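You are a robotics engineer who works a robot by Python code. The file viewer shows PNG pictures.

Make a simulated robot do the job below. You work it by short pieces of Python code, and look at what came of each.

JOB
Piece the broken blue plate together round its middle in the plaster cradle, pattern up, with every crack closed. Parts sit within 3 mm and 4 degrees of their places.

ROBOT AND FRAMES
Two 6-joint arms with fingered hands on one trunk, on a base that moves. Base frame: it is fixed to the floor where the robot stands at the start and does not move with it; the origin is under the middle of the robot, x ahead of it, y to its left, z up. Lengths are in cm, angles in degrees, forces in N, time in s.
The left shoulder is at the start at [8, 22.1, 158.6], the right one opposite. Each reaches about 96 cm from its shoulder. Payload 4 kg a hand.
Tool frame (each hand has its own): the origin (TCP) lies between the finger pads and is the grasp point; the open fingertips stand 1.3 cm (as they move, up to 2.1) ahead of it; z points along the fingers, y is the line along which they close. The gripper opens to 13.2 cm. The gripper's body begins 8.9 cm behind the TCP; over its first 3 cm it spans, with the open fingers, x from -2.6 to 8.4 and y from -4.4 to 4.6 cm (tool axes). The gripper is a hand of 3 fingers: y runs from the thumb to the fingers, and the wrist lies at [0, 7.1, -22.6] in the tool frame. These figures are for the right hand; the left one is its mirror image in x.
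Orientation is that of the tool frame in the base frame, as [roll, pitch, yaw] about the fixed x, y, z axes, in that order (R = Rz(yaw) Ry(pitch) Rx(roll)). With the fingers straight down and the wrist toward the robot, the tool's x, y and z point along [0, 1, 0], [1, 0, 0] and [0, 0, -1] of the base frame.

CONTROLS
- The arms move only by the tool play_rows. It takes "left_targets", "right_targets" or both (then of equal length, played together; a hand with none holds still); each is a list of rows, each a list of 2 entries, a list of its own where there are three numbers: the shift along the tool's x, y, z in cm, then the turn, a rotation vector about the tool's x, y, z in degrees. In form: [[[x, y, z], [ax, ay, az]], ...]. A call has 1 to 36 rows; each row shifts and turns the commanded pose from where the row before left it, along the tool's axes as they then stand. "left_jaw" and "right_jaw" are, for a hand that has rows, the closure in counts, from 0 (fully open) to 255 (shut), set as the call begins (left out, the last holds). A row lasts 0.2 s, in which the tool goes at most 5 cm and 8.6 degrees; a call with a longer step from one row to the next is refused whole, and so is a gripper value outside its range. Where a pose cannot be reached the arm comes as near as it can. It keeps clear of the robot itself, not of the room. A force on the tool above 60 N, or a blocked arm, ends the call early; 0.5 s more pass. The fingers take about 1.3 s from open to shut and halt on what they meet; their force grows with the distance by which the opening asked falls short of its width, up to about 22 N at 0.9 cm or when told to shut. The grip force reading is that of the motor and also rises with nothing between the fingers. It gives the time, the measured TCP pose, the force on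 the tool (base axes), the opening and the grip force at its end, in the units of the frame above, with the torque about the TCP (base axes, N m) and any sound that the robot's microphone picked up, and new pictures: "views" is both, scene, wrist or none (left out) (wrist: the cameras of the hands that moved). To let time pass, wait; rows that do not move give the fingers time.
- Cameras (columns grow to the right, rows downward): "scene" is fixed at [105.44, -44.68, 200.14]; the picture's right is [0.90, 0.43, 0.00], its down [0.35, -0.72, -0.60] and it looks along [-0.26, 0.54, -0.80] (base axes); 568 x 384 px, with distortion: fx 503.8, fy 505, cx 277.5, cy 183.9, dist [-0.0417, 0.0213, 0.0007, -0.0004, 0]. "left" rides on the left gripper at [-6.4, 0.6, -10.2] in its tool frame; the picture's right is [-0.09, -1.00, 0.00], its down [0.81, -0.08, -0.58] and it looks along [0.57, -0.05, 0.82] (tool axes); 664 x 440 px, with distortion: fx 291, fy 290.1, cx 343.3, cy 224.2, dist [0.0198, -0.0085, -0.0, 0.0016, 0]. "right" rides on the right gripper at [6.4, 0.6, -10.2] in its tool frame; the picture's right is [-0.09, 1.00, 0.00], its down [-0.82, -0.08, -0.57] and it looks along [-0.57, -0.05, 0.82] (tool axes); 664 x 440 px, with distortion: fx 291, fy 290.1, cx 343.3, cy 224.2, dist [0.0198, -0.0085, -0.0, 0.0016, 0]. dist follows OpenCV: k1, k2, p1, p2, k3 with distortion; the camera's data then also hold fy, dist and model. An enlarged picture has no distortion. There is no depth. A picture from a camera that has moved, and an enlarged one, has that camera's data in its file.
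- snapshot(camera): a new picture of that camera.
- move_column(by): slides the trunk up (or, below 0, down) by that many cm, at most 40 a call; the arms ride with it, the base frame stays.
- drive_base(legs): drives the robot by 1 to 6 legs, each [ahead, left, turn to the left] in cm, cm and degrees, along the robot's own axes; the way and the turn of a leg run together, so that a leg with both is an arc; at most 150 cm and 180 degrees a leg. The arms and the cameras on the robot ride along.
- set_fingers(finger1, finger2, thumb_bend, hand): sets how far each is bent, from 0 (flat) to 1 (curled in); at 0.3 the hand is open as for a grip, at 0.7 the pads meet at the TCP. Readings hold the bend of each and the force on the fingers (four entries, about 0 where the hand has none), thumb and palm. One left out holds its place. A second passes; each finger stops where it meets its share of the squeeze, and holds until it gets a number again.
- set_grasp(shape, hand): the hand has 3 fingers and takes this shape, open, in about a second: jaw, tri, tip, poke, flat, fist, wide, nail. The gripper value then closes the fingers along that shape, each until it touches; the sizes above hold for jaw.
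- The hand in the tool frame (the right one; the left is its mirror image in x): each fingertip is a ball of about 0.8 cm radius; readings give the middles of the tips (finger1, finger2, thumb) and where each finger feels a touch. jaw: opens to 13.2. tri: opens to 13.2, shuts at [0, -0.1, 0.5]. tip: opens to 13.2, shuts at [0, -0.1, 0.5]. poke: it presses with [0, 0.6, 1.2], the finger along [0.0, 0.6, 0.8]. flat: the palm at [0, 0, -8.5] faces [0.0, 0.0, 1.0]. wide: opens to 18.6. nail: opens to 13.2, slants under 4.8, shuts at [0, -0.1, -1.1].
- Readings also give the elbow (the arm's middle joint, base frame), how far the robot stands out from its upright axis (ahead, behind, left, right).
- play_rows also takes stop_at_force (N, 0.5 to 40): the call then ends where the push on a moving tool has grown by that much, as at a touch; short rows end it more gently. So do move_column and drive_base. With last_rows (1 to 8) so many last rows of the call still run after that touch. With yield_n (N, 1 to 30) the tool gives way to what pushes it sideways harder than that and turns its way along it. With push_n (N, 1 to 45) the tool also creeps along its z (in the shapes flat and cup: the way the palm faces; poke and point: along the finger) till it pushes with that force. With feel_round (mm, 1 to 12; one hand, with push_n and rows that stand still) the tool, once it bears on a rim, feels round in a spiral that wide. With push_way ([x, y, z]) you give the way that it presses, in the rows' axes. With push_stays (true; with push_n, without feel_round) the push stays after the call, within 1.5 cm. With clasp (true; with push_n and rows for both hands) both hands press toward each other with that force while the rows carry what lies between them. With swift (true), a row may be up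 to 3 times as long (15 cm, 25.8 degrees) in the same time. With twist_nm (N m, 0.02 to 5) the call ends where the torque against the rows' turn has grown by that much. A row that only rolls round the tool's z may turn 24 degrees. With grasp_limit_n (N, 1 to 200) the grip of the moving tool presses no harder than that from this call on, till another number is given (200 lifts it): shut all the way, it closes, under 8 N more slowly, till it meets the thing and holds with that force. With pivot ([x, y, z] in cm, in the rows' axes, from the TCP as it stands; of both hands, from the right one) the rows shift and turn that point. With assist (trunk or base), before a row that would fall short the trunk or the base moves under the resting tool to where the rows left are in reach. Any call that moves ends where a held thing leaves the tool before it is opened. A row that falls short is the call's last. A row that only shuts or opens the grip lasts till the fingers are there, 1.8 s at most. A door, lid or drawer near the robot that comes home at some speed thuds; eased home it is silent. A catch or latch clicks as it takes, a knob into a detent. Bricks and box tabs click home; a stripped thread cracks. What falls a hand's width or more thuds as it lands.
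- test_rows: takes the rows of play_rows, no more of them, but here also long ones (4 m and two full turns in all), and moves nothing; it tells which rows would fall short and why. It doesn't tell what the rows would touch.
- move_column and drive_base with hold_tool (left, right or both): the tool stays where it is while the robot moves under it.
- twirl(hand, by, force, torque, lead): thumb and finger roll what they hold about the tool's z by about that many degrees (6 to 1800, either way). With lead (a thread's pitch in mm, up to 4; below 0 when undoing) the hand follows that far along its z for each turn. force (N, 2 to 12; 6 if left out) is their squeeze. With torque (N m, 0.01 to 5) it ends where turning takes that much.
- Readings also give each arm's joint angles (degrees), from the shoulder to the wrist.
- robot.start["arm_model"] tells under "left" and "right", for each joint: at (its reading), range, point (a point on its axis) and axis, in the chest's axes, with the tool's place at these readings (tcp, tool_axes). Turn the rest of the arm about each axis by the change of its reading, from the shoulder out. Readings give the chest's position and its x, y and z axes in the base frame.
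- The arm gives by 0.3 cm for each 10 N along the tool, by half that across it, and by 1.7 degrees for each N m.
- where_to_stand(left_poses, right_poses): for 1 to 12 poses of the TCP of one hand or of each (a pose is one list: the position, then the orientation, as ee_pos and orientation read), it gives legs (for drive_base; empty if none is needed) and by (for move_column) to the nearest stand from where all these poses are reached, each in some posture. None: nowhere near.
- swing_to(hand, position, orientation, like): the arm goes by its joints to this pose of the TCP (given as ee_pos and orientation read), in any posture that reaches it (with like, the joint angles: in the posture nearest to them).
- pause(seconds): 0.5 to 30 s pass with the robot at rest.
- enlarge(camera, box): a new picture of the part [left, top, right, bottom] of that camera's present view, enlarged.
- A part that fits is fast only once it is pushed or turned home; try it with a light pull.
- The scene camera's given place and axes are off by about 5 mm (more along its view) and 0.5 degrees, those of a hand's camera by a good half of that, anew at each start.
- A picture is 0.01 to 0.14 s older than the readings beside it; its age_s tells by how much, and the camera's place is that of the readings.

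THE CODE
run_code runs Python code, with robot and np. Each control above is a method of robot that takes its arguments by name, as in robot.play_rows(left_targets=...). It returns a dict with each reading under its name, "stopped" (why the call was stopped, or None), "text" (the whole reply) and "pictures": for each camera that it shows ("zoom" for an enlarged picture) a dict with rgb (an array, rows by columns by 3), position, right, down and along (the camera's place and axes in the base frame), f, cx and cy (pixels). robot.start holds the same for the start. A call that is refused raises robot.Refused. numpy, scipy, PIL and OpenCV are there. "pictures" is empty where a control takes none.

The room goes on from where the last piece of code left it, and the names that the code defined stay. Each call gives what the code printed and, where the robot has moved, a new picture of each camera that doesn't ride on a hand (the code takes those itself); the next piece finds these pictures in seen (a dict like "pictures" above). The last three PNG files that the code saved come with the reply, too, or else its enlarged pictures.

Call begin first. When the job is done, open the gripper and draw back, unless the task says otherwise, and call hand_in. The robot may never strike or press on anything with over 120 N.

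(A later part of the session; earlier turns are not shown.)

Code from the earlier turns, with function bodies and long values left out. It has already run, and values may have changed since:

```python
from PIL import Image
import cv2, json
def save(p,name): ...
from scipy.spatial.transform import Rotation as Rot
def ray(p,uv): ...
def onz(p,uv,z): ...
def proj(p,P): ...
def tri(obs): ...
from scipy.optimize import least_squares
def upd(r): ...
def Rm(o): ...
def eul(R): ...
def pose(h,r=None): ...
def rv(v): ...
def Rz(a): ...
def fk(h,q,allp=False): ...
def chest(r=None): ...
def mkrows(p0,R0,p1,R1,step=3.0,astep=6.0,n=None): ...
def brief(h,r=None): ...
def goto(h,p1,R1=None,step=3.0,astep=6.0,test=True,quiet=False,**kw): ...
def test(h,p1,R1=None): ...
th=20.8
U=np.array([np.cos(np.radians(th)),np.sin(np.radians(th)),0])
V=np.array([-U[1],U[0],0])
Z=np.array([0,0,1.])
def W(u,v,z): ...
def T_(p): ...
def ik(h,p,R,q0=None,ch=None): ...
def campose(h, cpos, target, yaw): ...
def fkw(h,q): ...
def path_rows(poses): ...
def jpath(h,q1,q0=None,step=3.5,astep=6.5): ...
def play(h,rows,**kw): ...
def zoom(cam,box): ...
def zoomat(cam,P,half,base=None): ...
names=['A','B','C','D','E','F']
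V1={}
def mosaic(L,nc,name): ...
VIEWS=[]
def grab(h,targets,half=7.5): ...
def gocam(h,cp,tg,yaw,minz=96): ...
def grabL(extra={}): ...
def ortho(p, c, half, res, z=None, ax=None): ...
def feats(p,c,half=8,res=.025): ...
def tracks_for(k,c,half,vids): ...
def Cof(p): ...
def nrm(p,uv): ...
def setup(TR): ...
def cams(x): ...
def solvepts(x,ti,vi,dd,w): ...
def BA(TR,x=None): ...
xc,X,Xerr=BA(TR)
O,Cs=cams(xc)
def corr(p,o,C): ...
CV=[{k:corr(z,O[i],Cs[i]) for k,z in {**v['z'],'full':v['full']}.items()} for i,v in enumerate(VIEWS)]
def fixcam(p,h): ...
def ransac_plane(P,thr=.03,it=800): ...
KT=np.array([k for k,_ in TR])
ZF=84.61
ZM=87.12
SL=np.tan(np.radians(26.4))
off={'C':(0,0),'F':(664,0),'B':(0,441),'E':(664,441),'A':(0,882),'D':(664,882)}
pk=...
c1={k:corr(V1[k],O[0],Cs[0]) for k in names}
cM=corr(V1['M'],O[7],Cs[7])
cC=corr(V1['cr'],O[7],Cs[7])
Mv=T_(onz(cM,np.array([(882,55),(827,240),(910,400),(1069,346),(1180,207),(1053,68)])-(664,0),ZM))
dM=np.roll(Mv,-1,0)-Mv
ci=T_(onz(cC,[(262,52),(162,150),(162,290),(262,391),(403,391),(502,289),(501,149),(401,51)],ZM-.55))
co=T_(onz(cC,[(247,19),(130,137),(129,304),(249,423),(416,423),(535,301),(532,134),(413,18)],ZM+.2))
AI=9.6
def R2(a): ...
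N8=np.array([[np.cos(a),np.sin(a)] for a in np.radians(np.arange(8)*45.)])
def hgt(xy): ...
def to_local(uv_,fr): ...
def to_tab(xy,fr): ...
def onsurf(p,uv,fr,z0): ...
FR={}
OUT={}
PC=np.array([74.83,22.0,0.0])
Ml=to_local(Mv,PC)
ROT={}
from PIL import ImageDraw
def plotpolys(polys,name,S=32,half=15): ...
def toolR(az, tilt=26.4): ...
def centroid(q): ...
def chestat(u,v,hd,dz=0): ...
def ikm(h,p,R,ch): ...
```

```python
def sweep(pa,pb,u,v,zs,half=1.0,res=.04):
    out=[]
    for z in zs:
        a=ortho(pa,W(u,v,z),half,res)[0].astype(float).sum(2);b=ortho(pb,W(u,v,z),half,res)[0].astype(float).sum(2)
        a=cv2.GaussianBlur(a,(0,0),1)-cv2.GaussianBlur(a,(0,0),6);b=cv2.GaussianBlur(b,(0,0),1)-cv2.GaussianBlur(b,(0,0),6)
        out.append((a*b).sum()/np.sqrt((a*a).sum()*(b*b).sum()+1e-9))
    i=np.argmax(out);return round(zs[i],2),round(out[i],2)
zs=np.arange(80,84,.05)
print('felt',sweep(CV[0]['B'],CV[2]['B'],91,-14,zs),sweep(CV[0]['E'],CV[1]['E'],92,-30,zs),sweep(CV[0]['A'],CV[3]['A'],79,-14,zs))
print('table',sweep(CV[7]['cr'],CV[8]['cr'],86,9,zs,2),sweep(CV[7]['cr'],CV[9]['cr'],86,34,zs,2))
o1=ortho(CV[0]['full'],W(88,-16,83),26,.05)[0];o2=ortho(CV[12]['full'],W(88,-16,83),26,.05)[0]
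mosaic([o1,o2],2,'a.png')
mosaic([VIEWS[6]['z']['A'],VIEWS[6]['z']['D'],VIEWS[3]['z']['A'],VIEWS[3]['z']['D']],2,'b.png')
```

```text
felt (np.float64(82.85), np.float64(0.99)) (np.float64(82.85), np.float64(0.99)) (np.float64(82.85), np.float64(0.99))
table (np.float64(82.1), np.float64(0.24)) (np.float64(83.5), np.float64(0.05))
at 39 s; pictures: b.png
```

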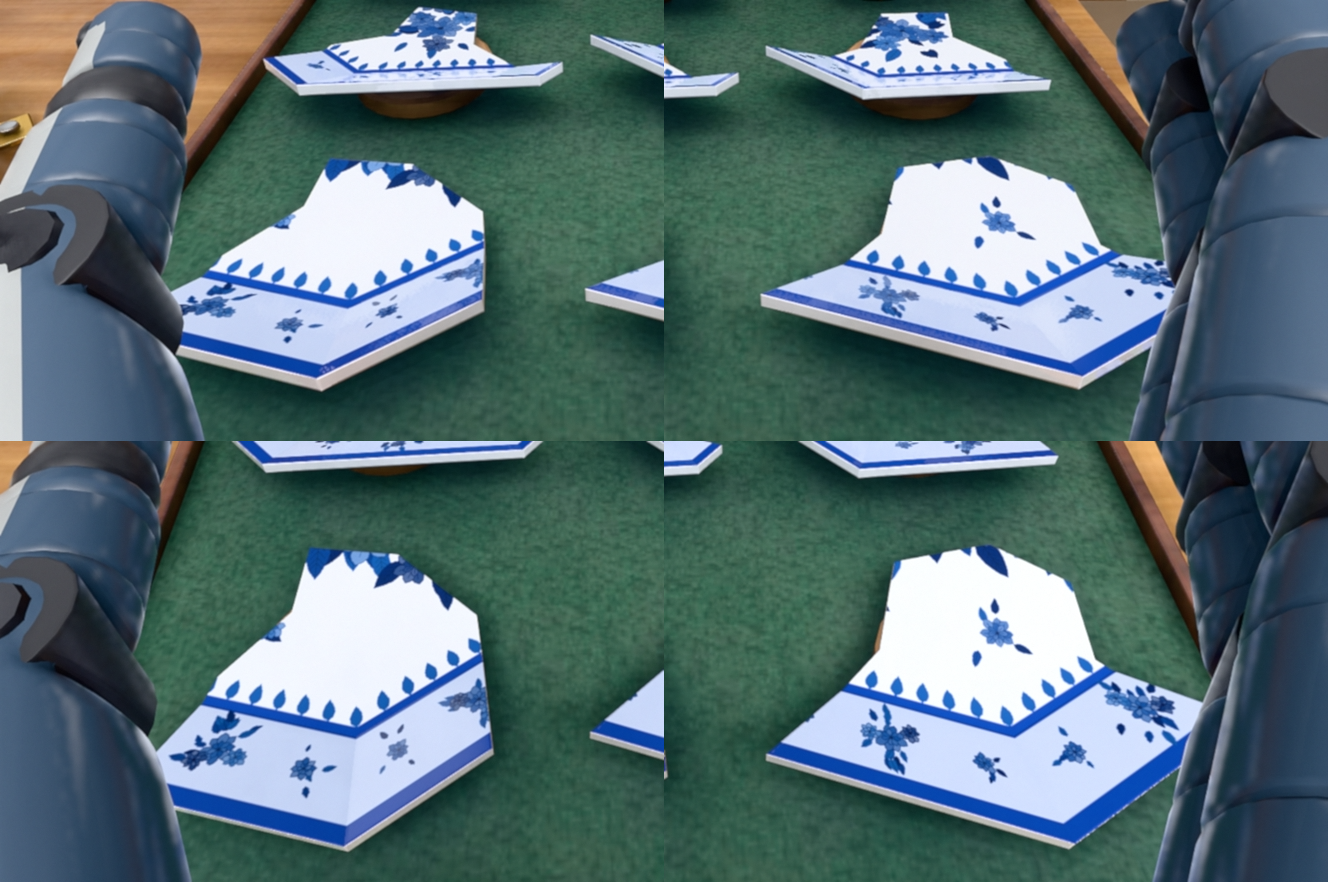

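View /workdir/runs/start0/a.png

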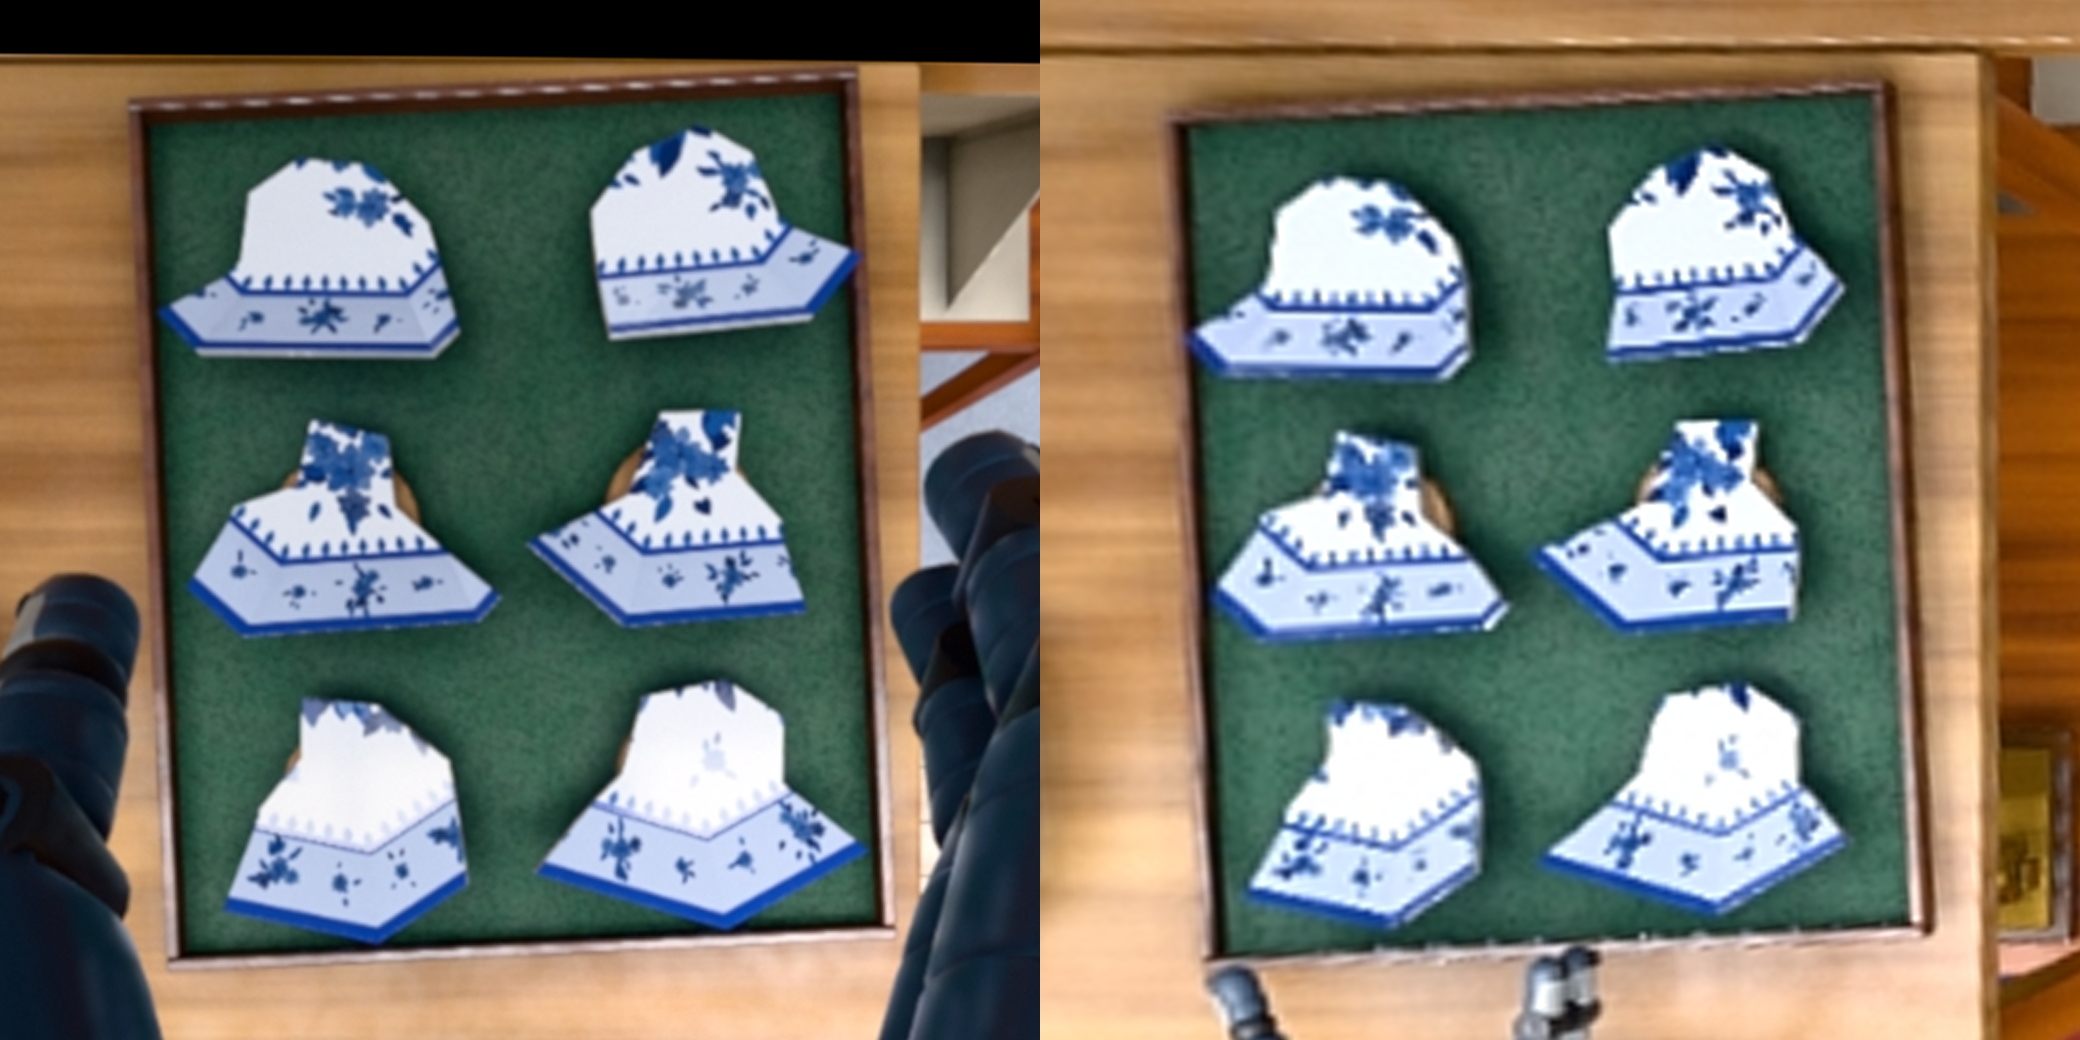

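```python
def gopose(h,p,R,minz=94,q0=None,**kw):
    q,e,m=ik(h,p,R,q0)
    if e>.05 or m<2: print('no ik',e,m,q);return False
    ps,rows=jpath(h,q)
    if min(x[0][2] for x in ps)<minz: print('low',min(x[0][2] for x in ps));return False
    r=play(h,rows,**kw)
    if r['stopped']: brief(h);return False
    goto(h,p,R);return True
gopose('right',W(72,-18,100),toolR(0))
for jaw in (200,220,255):
    r=upd(robot.play_rows(right_targets=[[[0,0,0],[0,0,0]]]*4,right_jaw=jaw,grasp_limit_n=200,views='wrist'))
    print(jaw,r['right_grip_width'],r['right_bend'],r['right_fingertips'],r['right_grip_force'])
    if jaw==220:
        a=r['pictures']['right'];sc=robot.snapshot(camera='scene')['pictures']['scene'];zz=zoomat('scene',W(66,-18,102),12,sc)
save(a,'a.png');save(zz,'b.png');save(r['pictures']['right'],'c.png')
```

```text
low 93.25402216582879
200 2.87 [0.62, 0.62, 0.61] [[1.25, 2.25, 0.52], [-1.22, 2.22, 0.44], [-0.01, -2.32, 0.33]] 0.1
220 1.63 [0.65, 0.65, 0.65] [[1.2, 1.73, 0.56], [-1.2, 1.65, 0.56], [0.04, -1.76, 0.36]] 0.1
255 0.0 [0.73, 0.73, 0.72] [[1.22, 0.23, 0.42], [-1.21, 0.19, 0.38], [-0.01, -0.11, 0.24]] 22.1
at 45 s; pictures: scene, a.png, b.png, c.png
```

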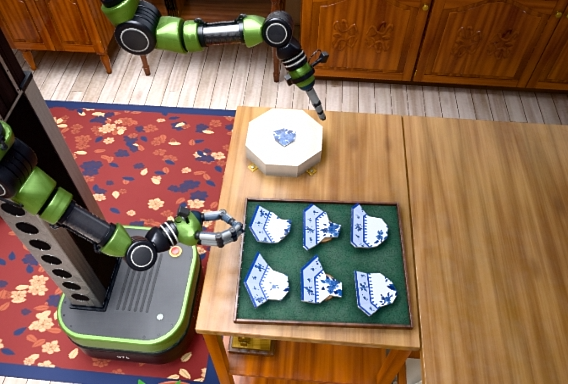

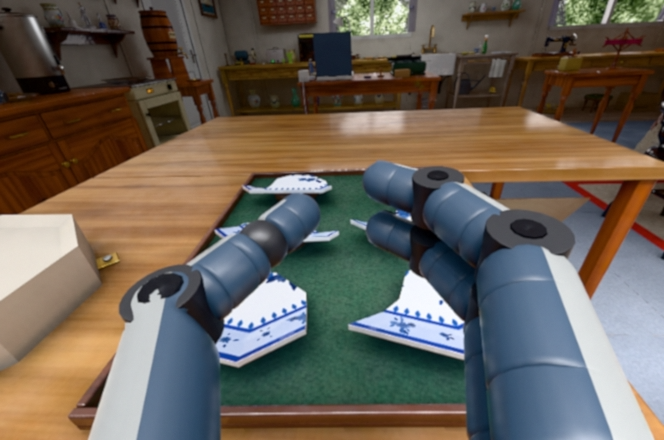

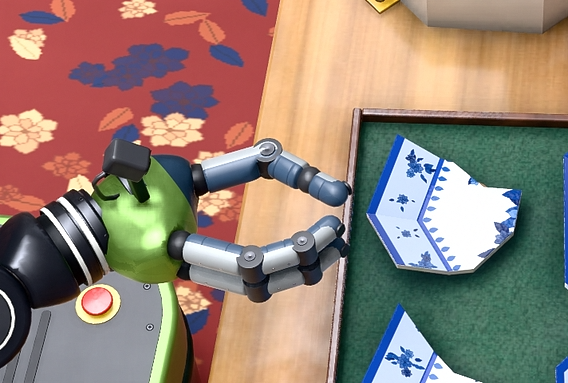

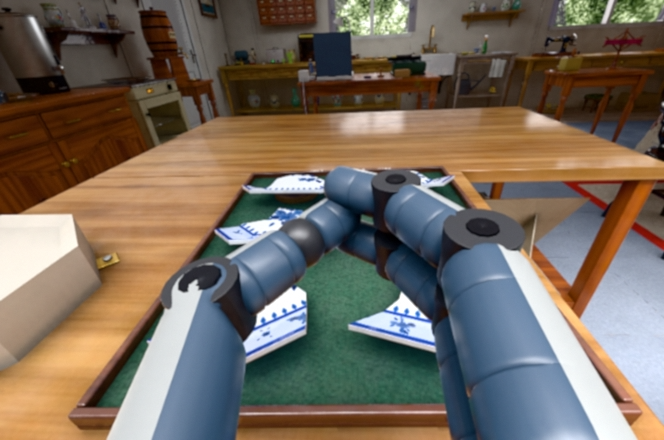

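```python
def grid(im,half,res,step=1):
    im=im.copy();n=im.shape[0]
    for g in np.arange(-int(half),int(half)+1,step):
        i=int(round(g/res+(n-1)/2))
        if 0<=i<n:
            col=(255,0,0) if g==0 else (255,255,0)
            im[i,::3]=col;im[::3,i]=col
    return im
p,R=pose('right')
o1=ortho(fixcam(a,'right'),p+R@[0,0,-4],8,.02,ax=(R[:,2],-R[:,1]))[0]
o2=ortho(fixcam(zz,'scene'),p+R@[0,0,-4],8,.02,ax=(R[:,2],-R[:,1]))[0]
mosaic([grid(o1,8,.02),grid(o2,8,.02)],2,'a.png')
# tray rim height
print(tri([(CV[0]['full'],(197,371)),(CV[12]['full'],(247,199))]),tri([(CV[0]['full'],(507,357)),(CV[12]['full'],(234,323))]))
```

```text
(array([61.378, 24.509, 83.52 ]), [0.12, 0.12]) (array([75.318, -8.531, 82.911]), [0.06, 0.06])
at 45 s; pictures: a.png
```

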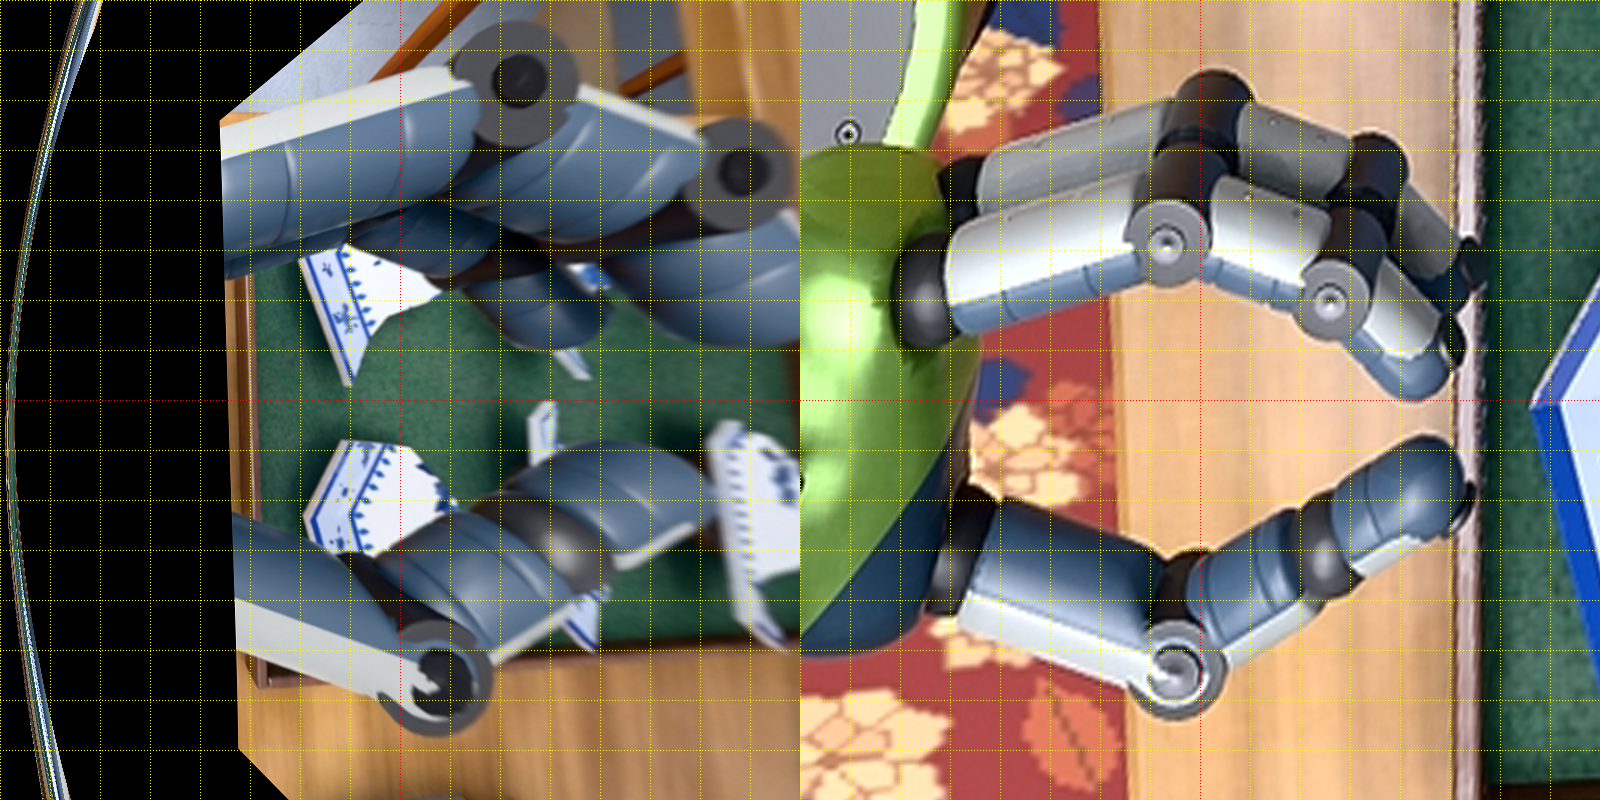

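```python
r=upd(robot.play_rows(right_targets=[[[0,0,0],[0,0,0]]]*3,right_jaw=150))
ims=[]
for f,t in ((.6,.5),(.7,.5),(.75,.5),(.8,.5),(.85,.45),(.9,.4),(.7,.55),(.7,.6)):
    r=upd(robot.set_fingers(finger1=f,finger2=f,thumb_bend=t,hand='right'))
    print(f,t,r['right_grip_width'],r['right_bend'],r['right_fingertips'],r['right_finger forces'])
    if (f,t) in((.8,.5),(.7,.55),(.9,.4),(.7,.6)):
        zz=zoomat('scene',p+R@[0,0,-4],10,sc)
        ims.append(grid(ortho(fixcam(zz,'scene'),p+R@[0,0,-4],8,.025,ax=(R[:,2],-R[:,1]))[0],8,.025))
mosaic(ims,2,'a.png')
```

```text
0.6 0.5 5.25 [0.6, 0.6, 0.5] [[1.23, 2.52, 0.48], [-1.23, 2.53, 0.49], [-0.01, -4.17, 0.42]] [0.0, 0.0, 0.1, 0.1, 0.1, 0.0]
0.7 0.5 3.66 [0.7, 0.7, 0.5] [[1.17, 0.9, 0.62], [-1.18, 0.92, 0.62], [-0.01, -4.17, 0.42]] [0.0, 0.0, 0.0, 0.1, 0.0, 0.1]
0.75 0.5 2.78 [0.75, 0.75, 0.5] [[1.27, -0.13, -0.08], [-1.26, -0.08, -0.08], [-0.01, -4.17, 0.42]] [0.0, 0.0, 0.1, 0.1, 0.0, 0.0]
0.8 0.5 2.27 [0.8, 0.8, 0.5] [[1.14, -0.82, -0.91], [-1.18, -0.8, -0.95], [-0.01, -4.17, 0.42]] [0.0, 0.0, 0.1, 0.0, 0.0, 0.0]
0.85 0.45 2.81 [0.85, 0.85, 0.45] [[1.15, -1.39, -1.55], [-1.22, -1.39, -1.52], [0.04, -5.03, 0.38]] [0.1, 0.0, 0.0, 0.0, 0.1, 0.0]
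0.9 0.4 3.67 [0.9, 0.9, 0.4] [[1.15, -1.76, -2.63], [-1.26, -1.77, -2.66], [0.03, -5.87, 0.42]] [0.0, 0.1, 0.0, 0.1, 0.0, 0.0]
0.7 0.55 2.11 [0.75, 0.75, 0.55] [[1.18, 0.05, -0.17], [-1.23, -0.03, -0.19], [0.04, -3.38, 0.37]] [0.1, 0.1, 0.0, 0.1, 0.0, 0.0]
0.7 0.6 2.05 [0.7, 0.7, 0.6] [[1.22, 0.82, 0.52], [-1.22, 0.74, 0.47], [0.01, -2.58, 0.48]] [0.0, 0.0, 0.0, 0.0, 0.0, 0.0]
at 54 s; pictures: scene, a.png
```

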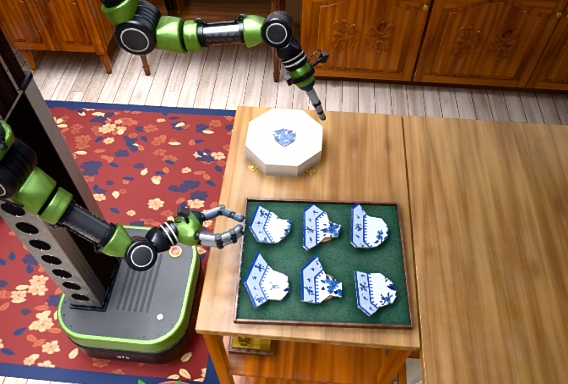

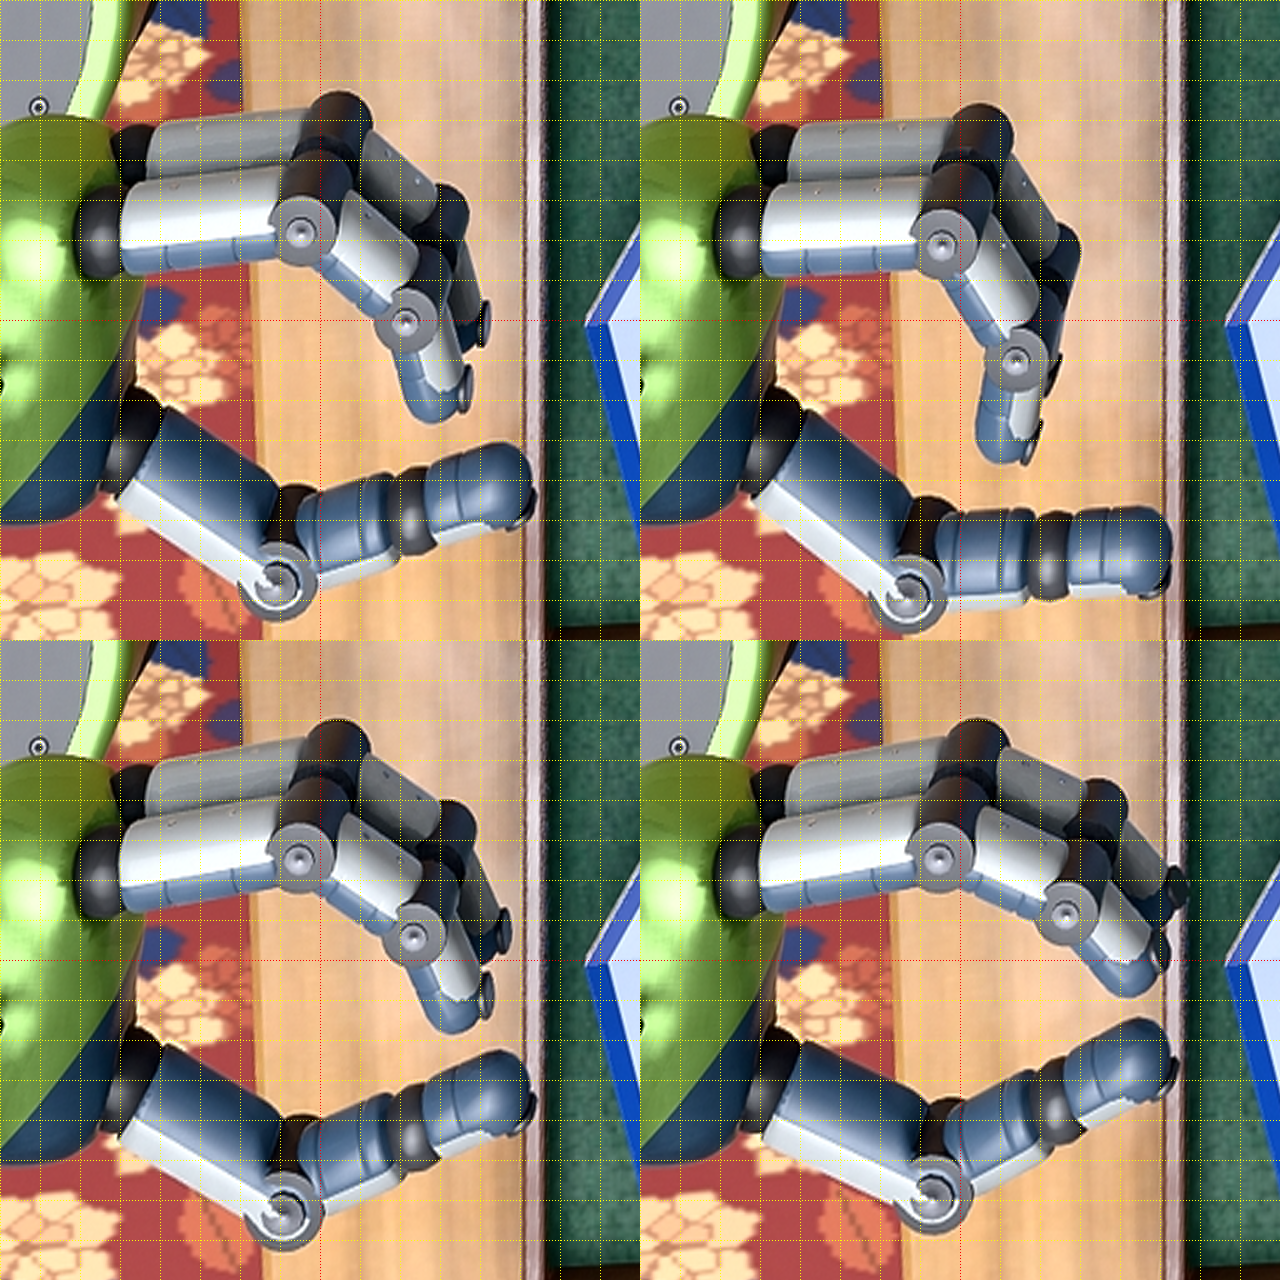

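```python
RES=.02
FR['M']=PC.copy();OUT['M']=Ml.copy();Z0={k:ZF for k in names};Z0['M']=ZM
def Tfr(fr,z0): # local->base
    T=np.eye(4);T[:3,:3]=Rz(th+fr[2]);T[:3,3]=W(fr[0],fr[1],z0);return T
T0={k:Tfr(FR[k],Z0[k]) for k in FR}
GR={}
for k in FR:
    lo=OUT[k].min(0)-.6;hi=OUT[k].max(0)+.6
    xs=np.arange(hi[0],lo[0],-RES);ys=np.arange(hi[1],lo[1],-RES)
    G=np.stack(np.meshgrid(xs,ys,indexing='ij'),-1);G=np.concatenate([G,hgt(G.reshape(-1,2)).reshape(G.shape[:2])[...,None]],-1)
    m=np.zeros(G.shape[:2],np.uint8);cv2.fillPoly(m,[np.round((hi-OUT[k])[:,::-1]/RES).astype(np.int32)],1)
    GR[k]=dict(G=G,hi=hi,m=m)
def pj(p,P):
    if p.get('dist') is not None: return proj(p,P)
    Q=P-p['position'];w=np.maximum(Q@p['along'],1e-3);return np.stack([p['f']*(Q@p['right'])/w+p['cx'],p['f']*(Q@p['down'])/w+p['cy']],-1)
def app(T,P): return P@T[:3,:3].T+T[:3,3]
def rect(k,p,T):
    G=GR[k]['G'];uv=pj(p,app(T,G.reshape(-1,3))).reshape(*G.shape[:2],2).astype(np.float32)
    return cv2.remap(p['rgb'],uv[...,0],uv[...,1],cv2.INTER_CUBIC),uv
def pad(L):
    H=max(l.shape[0] for l in L);Wd=max(l.shape[1] for l in L);return [np.pad(l,((0,H-l.shape[0]),(0,Wd-l.shape[1]),(0,0))) for l in L]
use={'A':[3,12,1,0],'B':[0,2,5,4],'C':[2,0,5],'D':[3,12,2,0],'E':[0,1,4,5],'F':[1,0,4],'M':[7,8]}
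REF={}
for k in FR:
    L=np.array([rect(k,CV[i][k],T0[k])[0] for i in use[k]])
    REF[k]=(np.median(L,0) if k not in 'AD' else L[0]).astype(np.uint8)
def outl(k,im):
    im=im.copy();cv2.polylines(im,[np.round((GR[k]['hi']-OUT[k])[:,::-1]/RES).astype(np.int32)],True,(255,0,0),1);return im
mosaic(pad([outl(k,REF[k]) for k in FR]),3,'a.png')
```

```text
at 54 s; pictures: none, as the robot has not moved
```

View /workdir/runs/start0/a.png

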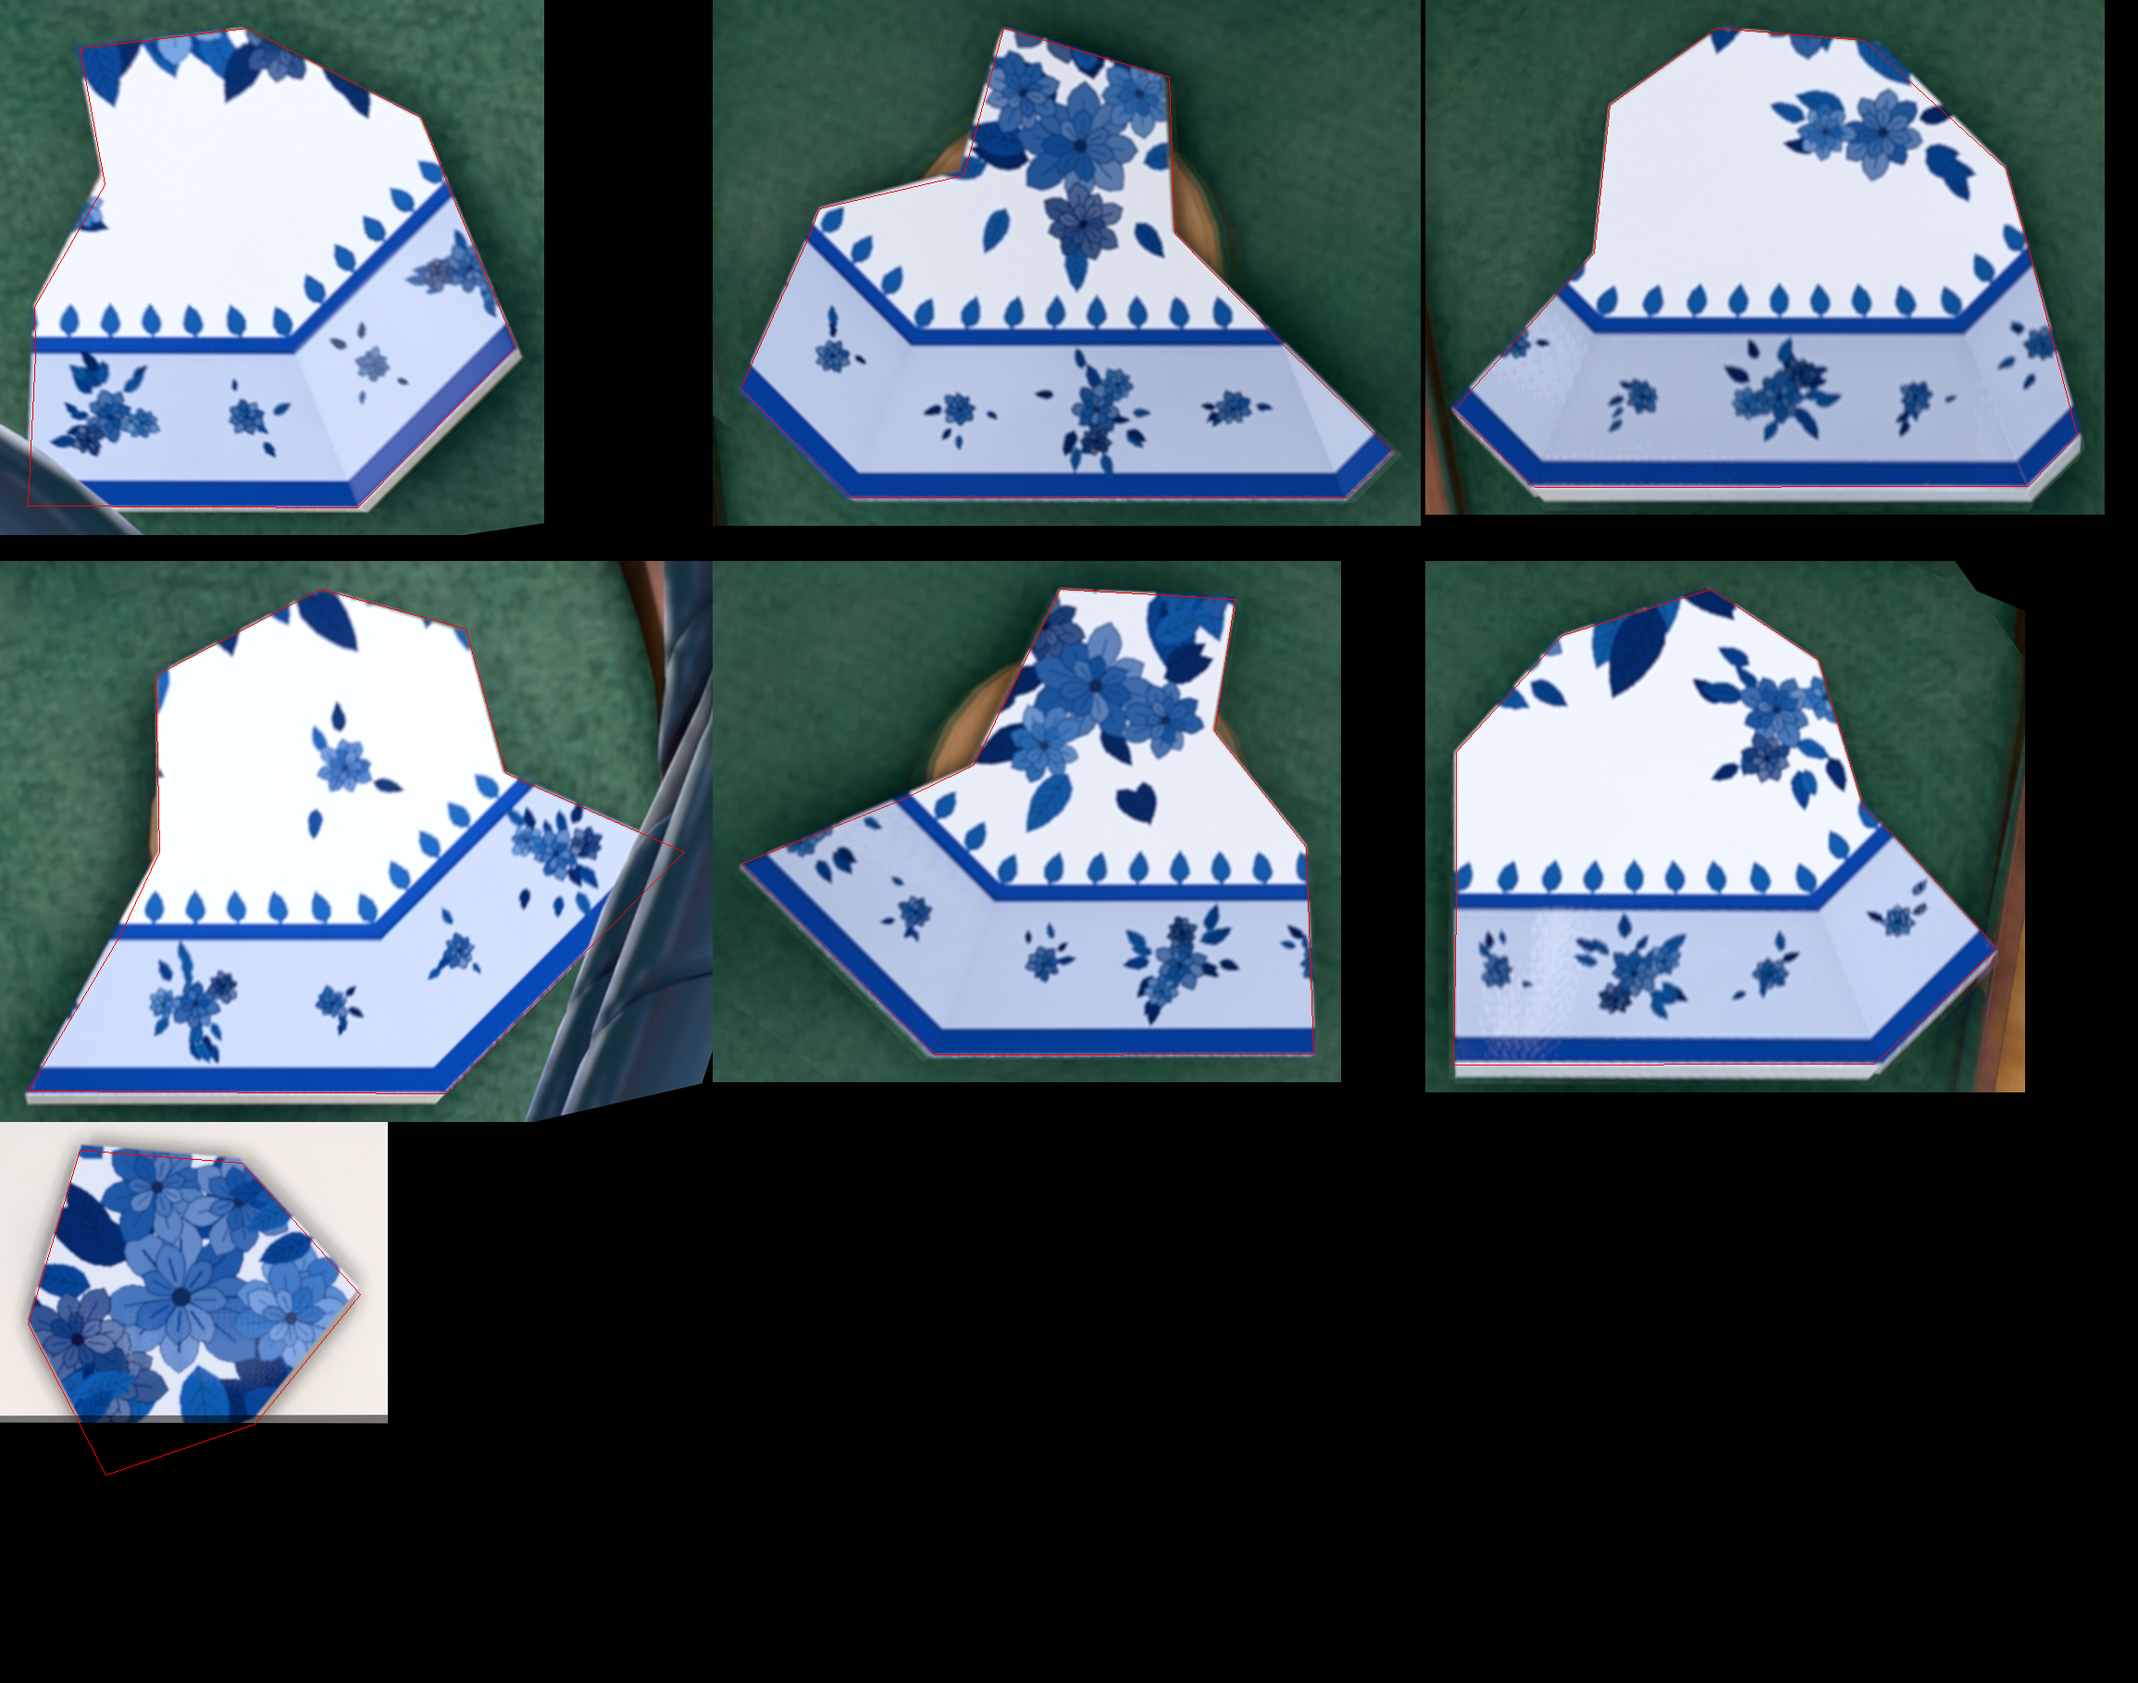

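```python
REF['M']=rect('M',cM,T0['M'])[0]
REF['A']=np.where((np.arange(REF['A'].shape[0])[:,None,None]>400)&(np.arange(REF['A'].shape[1])[None,:,None]<250),rect('A',CV[0]['A'],T0['A'])[0],REF['A'])
REF['D']=np.where((np.arange(REF['D'].shape[1])[None,:,None]>610),rect('D',CV[0]['D'],T0['D'])[0],REF['D'])
PT={}
def prep(im): return cv2.GaussianBlur(im[...,0].astype(np.float32)*.6+im[...,1].astype(np.float32)*.4,(0,0),1.2)
HP=16
for k in FR:
    g=prep(REF[k]);m=cv2.erode(GR[k]['m'],np.ones((2*HP-3,2*HP-3),np.uint8))
    c=cv2.goodFeaturesToTrack(g,200,.01,13,mask=m,blockSize=15).reshape(-1,2).astype(int);PT[k]=(c,g);print(k,len(c))
def matches(k,p,T,S):
    im,uv=rect(k,p,T);g=prep(im);c,ref=PT[k];P=[];Q=[];H,Wd=p['rgb'].shape[:2]
    gp=np.pad(g,S+HP,mode='edge')
    for x,y in c:
        t=ref[y-HP:y+HP+1,x-HP:x+HP+1];w=gp[y:y+2*(S+HP)+1,x:x+2*(S+HP)+1]
        n=cv2.matchTemplate(w,t,cv2.TM_CCOEFF_NORMED);j,i=np.unravel_index(n.argmax(),n.shape)
        if n[j,i]<.8 or not(0<i<2*S and 0<j<2*S):continue
        dx=(n[j,i-1]-n[j,i+1])/(2*(n[j,i-1]-2*n[j,i]+n[j,i+1])-1e-9);dy=(n[j-1,i]-n[j+1,i])/(2*(n[j-1,i]-2*n[j,i]+n[j+1,i])-1e-9)
        xy=GR[k]['hi']-RES*np.array([y+j-S+dy,x+i-S+dx]);q=pj(p,app(T,np.r_[xy,hgt(xy)][None]))[0]
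        if 3<q[0]<Wd-3 and 3<q[1]<H-3: P.append(GR[k]['G'][y,x]);Q.append(q)
    return np.array(P),np.array(Q)
def dT(x,c):
    D=np.eye(4);D[:3,:3]=rv(x[3:]);D[:3,3]=c-D[:3,:3]@c+x[:3];return D
CEN={k:np.r_[centroid(OUT[k])[0],0] for k in FR}
def track(k,ps,T,flat=False,Ss=(45,20,8,5),verbose=True):
    if isinstance(ps,dict):ps=[ps]
    info=None
    for S in Ss:
        ms=[(p,*matches(k,p,T,S)) for p in ps];ms=[m for m in ms if len(m[1])>0]
        if sum(len(m[1]) for m in ms)<6:
            if verbose: print(k,'track failed')
            return None
        sc_=[np.linalg.norm(app(T,CEN[k])-p['position'])/p['f'] for p,_,_ in ms]
        def full(x): return np.array([x[0],x[1],0,0,0,x[2]]) if flat else x
        def f(x):
            T2=T@dT(full(x),CEN[k]);return np.concatenate([((pj(p,app(T2,P))-Q)*s).ravel() for (p,P,Q),s in zip(ms,sc_)])
        x=np.zeros(3 if flat else 6)
        for fs in ((.3,.1,.03) if S>10 else (.03,.012)): x=least_squares(f,x,loss='cauchy',f_scale=fs).x
        e=np.linalg.norm(f(x).reshape(-1,2),axis=1);T=T@dT(full(x),CEN[k]);info=(int((e<.03).sum()),len(e),float(np.median(e)))
    if verbose: print(k,'inl %d/%d med %.3f'%info)
    return T
def dsc(T,Tref,k): # error of T against Tref: centroid shift in table axes, rotation vector in table axes
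    return np.r_[T_(app(T,CEN[k])-app(Tref,CEN[k])),T_(np.degrees(Rot.from_matrix(T[:3,:3]@Tref[:3,:3].T).as_rotvec()))]
TM=track('M',[CV[7]['M'],CV[8]['M'],CV[9]['M'],CV[12]['M']],T0['M']);print(dsc(TM,T0['M'],'M'),T_(TM[:3,3]))
for k in names:
    for i in (3,12):
        T=track(k,CV[i][k],T0[k]);print('   ',dsc(T,T0[k],k))
# edge refinement
def refine(k):
    q=OUT[k];lines=[]
    for j in range(len(q)):
        a,b=q[j],q[(j+1)%len(q)];L=np.linalg.norm(b-a);t=(b-a)/L;n=np.array([t[1],-t[0]]);S_=[];D_=[]
        for i in (0,1,2,3,4,5):
            p=CV[i][k];cl=app(np.linalg.inv(T0[k]),p['position'])
            if (cl[:2]-a)@n>-0.5: continue
            for s in np.linspace(.15,.85,10)*L:
                ds=np.arange(-.3,.301,.01);xy=a+s*t+ds[:,None]*n
                uv=pj(p,app(T0[k],np.c_[xy,hgt(xy)])).astype(np.float32)
                pr=cv2.remap(p['rgb'],uv[None,:,0],uv[None,:,1],cv2.INTER_LINEAR)[0].astype(float)[:,2]
                g=-np.gradient(cv2.GaussianBlur(pr[None],(0,0),2)[0]);m=g.argmax()
                if g[m]>5 and pr[-5:].mean()<120: S_.append(s);D_.append(ds[m])
        if len(S_)>5 and L>1:
            S_=np.array(S_);D_=np.array(D_);x=least_squares(lambda x:np.r_[x[0]+x[1]*(S_-L/2)-D_,x[1]*.1],[0,0],loss='cauchy',f_scale=.015).x
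        else: x=[0,0]
        lines.append((a+n*(x[0]-x[1]*L/2),b+n*(x[0]+x[1]*L/2)))
    out=[]
    for j in range(len(q)):
        (a0,b0),(a1,b1)=lines[j-1],lines[j];d0=(b0-a0)/np.linalg.norm(b0-a0);d1=(b1-a1)/np.linalg.norm(b1-a1)
        if abs(d0[0]*d1[1]-d0[1]*d1[0])<.25: out.append((b0+a1)/2)
        else: out.append(a0+d0*np.linalg.solve(np.c_[d0,-d1],a1-a0)[0])
    return np.array(out)
OUT2={k:refine(k) for k in names};OUT2['M']=OUT['M']
plotpolys({**{k:OUT2[k]@R2(ROT[k]).T for k in names},'M':Ml},'a.png',S=40,half=14)
m=outl('M',REF['M']);c=np.round(GR['M']['hi'][::-1]/RES).astype(int);cv2.circle(m,tuple(map(int,c)),2,(255,0,0),-1);save({'rgb':m},'b.png')
```

```text
A 91
B 142
C 110
D 106
E 141
F 126
M 125
M inl 435/440 med 0.005
[ 0.122  0.004 -0.003  0.014  0.06  -0.022] [74.952 22.004 87.117]
A inl 91/91 med 0.001
    [ 0.003  0.002 -0.005  0.03   0.001 -0.007]
A inl 90/91 med 0.008
    [-0.005 -0.001 -0.012  0.079  0.127 -0.005]
B inl 141/142 med 0.003
    [ 0.008  0.003 -0.008  0.027  0.032  0.023]
B inl 142/142 med 0.004
    [ 0.002  0.004 -0.008  0.062  0.113  0.024]
C inl 78/87 med 0.004
    [-0.     0.    -0.001 -0.033 -0.033 -0.016]
C inl 110/110 med 0.007
    [ 0.023  0.109 -0.16   0.106  0.067  0.061]
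D inl 106/106 med 0.001
    [ 0.001 -0.001 -0.002 -0.028  0.02   0.007]
D inl 102/106 med 0.009
    [ 0.02  -0.103  0.221 -0.404  0.258  0.03 ]
E inl 141/141 med 0.004
    [-0.003 -0.    -0.001 -0.021  0.061  0.004]
E inl 141/141 med 0.005
    [ 0.01  -0.003  0.01  -0.061  0.197  0.039]
F inl 94/102 med 0.005
    [ 0.011 -0.006 -0.006  0.029 -0.013  0.021]
F inl 122/124 med 0.008
    [ 0.009  0.028 -0.063  0.143  0.221  0.072]
at 54 s; pictures: a.png, b.png
```

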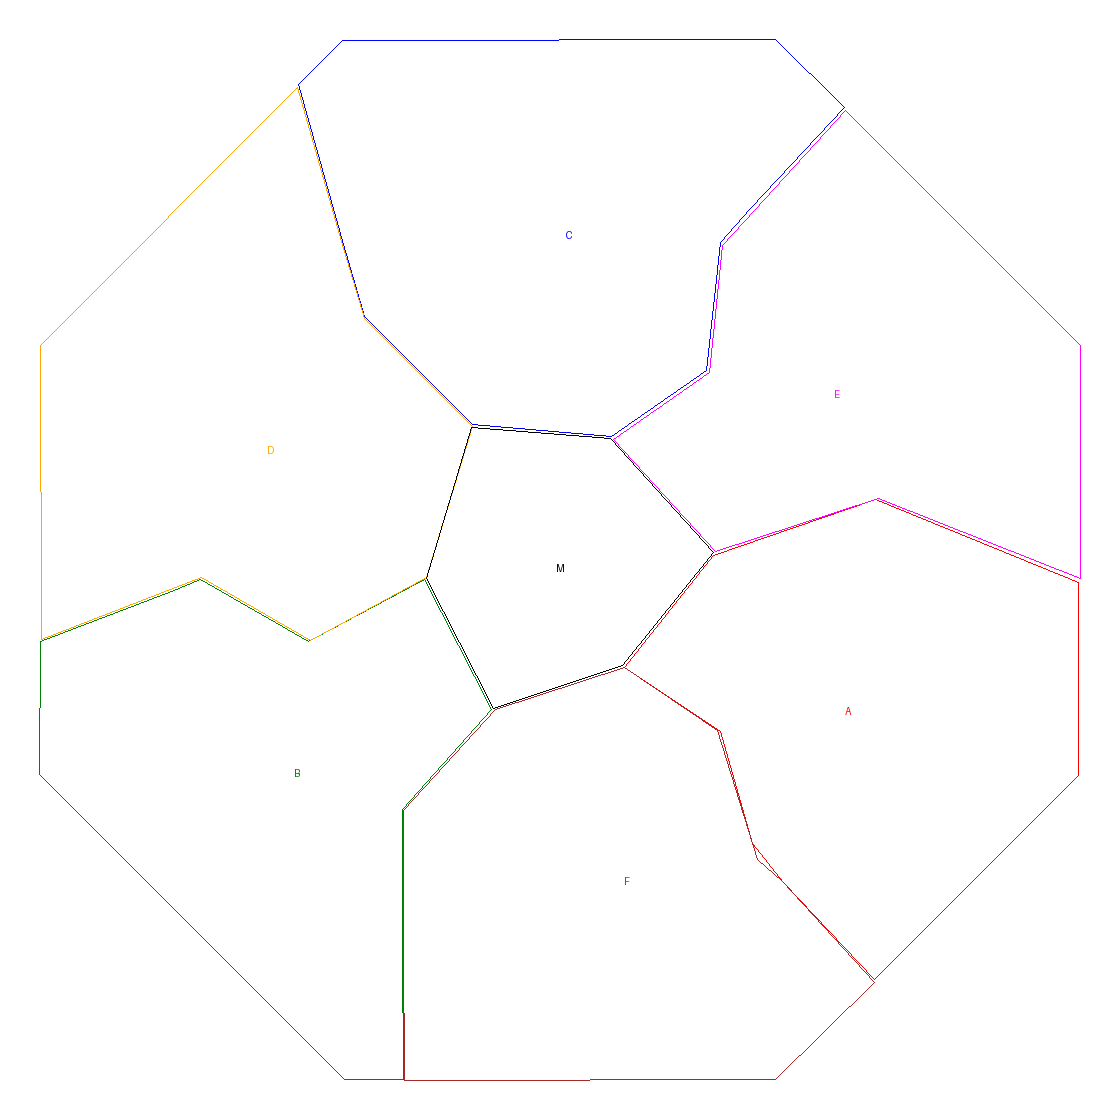

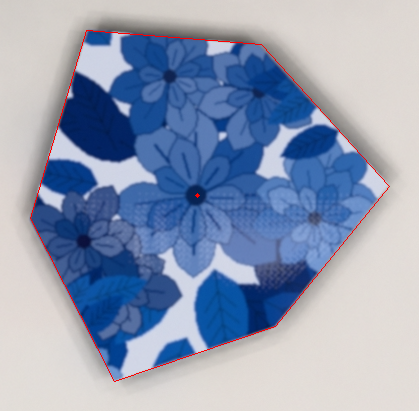

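```python
r=upd(robot.play_rows(right_targets=[[[0,0,0],[0,0,0]]]*3,right_jaw=0))
f1=fixcam(robot.snapshot(camera='right')['pictures']['right'],'right')
za=fixcam(zoom('right',[300,367,410,440]),'right')
zb=fixcam(zoomat('scene',W(66,1,83.5),5,sc),'scene');zc=fixcam(zoomat('scene',W(67.5,-34,83.5),5,sc),'scene')
mosaic(pad([za['rgb'],zb['rgb'],zc['rgb']]),3,'a.png')
# thickness: outer face of B seen from the low view
p=CV[6]['B'];Tb=T0['B']
im=ortho(p,app(Tb,np.array([-13.,0,1.69])),1.5,.01,ax=(-Tb[:3,1],-Z))[0];save({'rgb':grid(im,1.5,.01)},'b.png')
print(im[140:220:4,150])
```

```text
[[211 220 249]
 [201 209 241]
 [213 222 248]
 [232 239 255]
 [226 233 248]
 [220 228 242]
 [222 230 244]
 [221 229 244]
 [221 228 243]
 [220 228 242]
 [221 229 243]
 [221 230 243]
 [222 230 244]
 [220 229 243]
 [201 210 224]
 [156 163 175]
 [ 97  98 106]
 [ 54  48  49]
 [ 50  38  35]
 [ 55  41  38]]
at 56 s; pictures: scene, a.png, b.png
```

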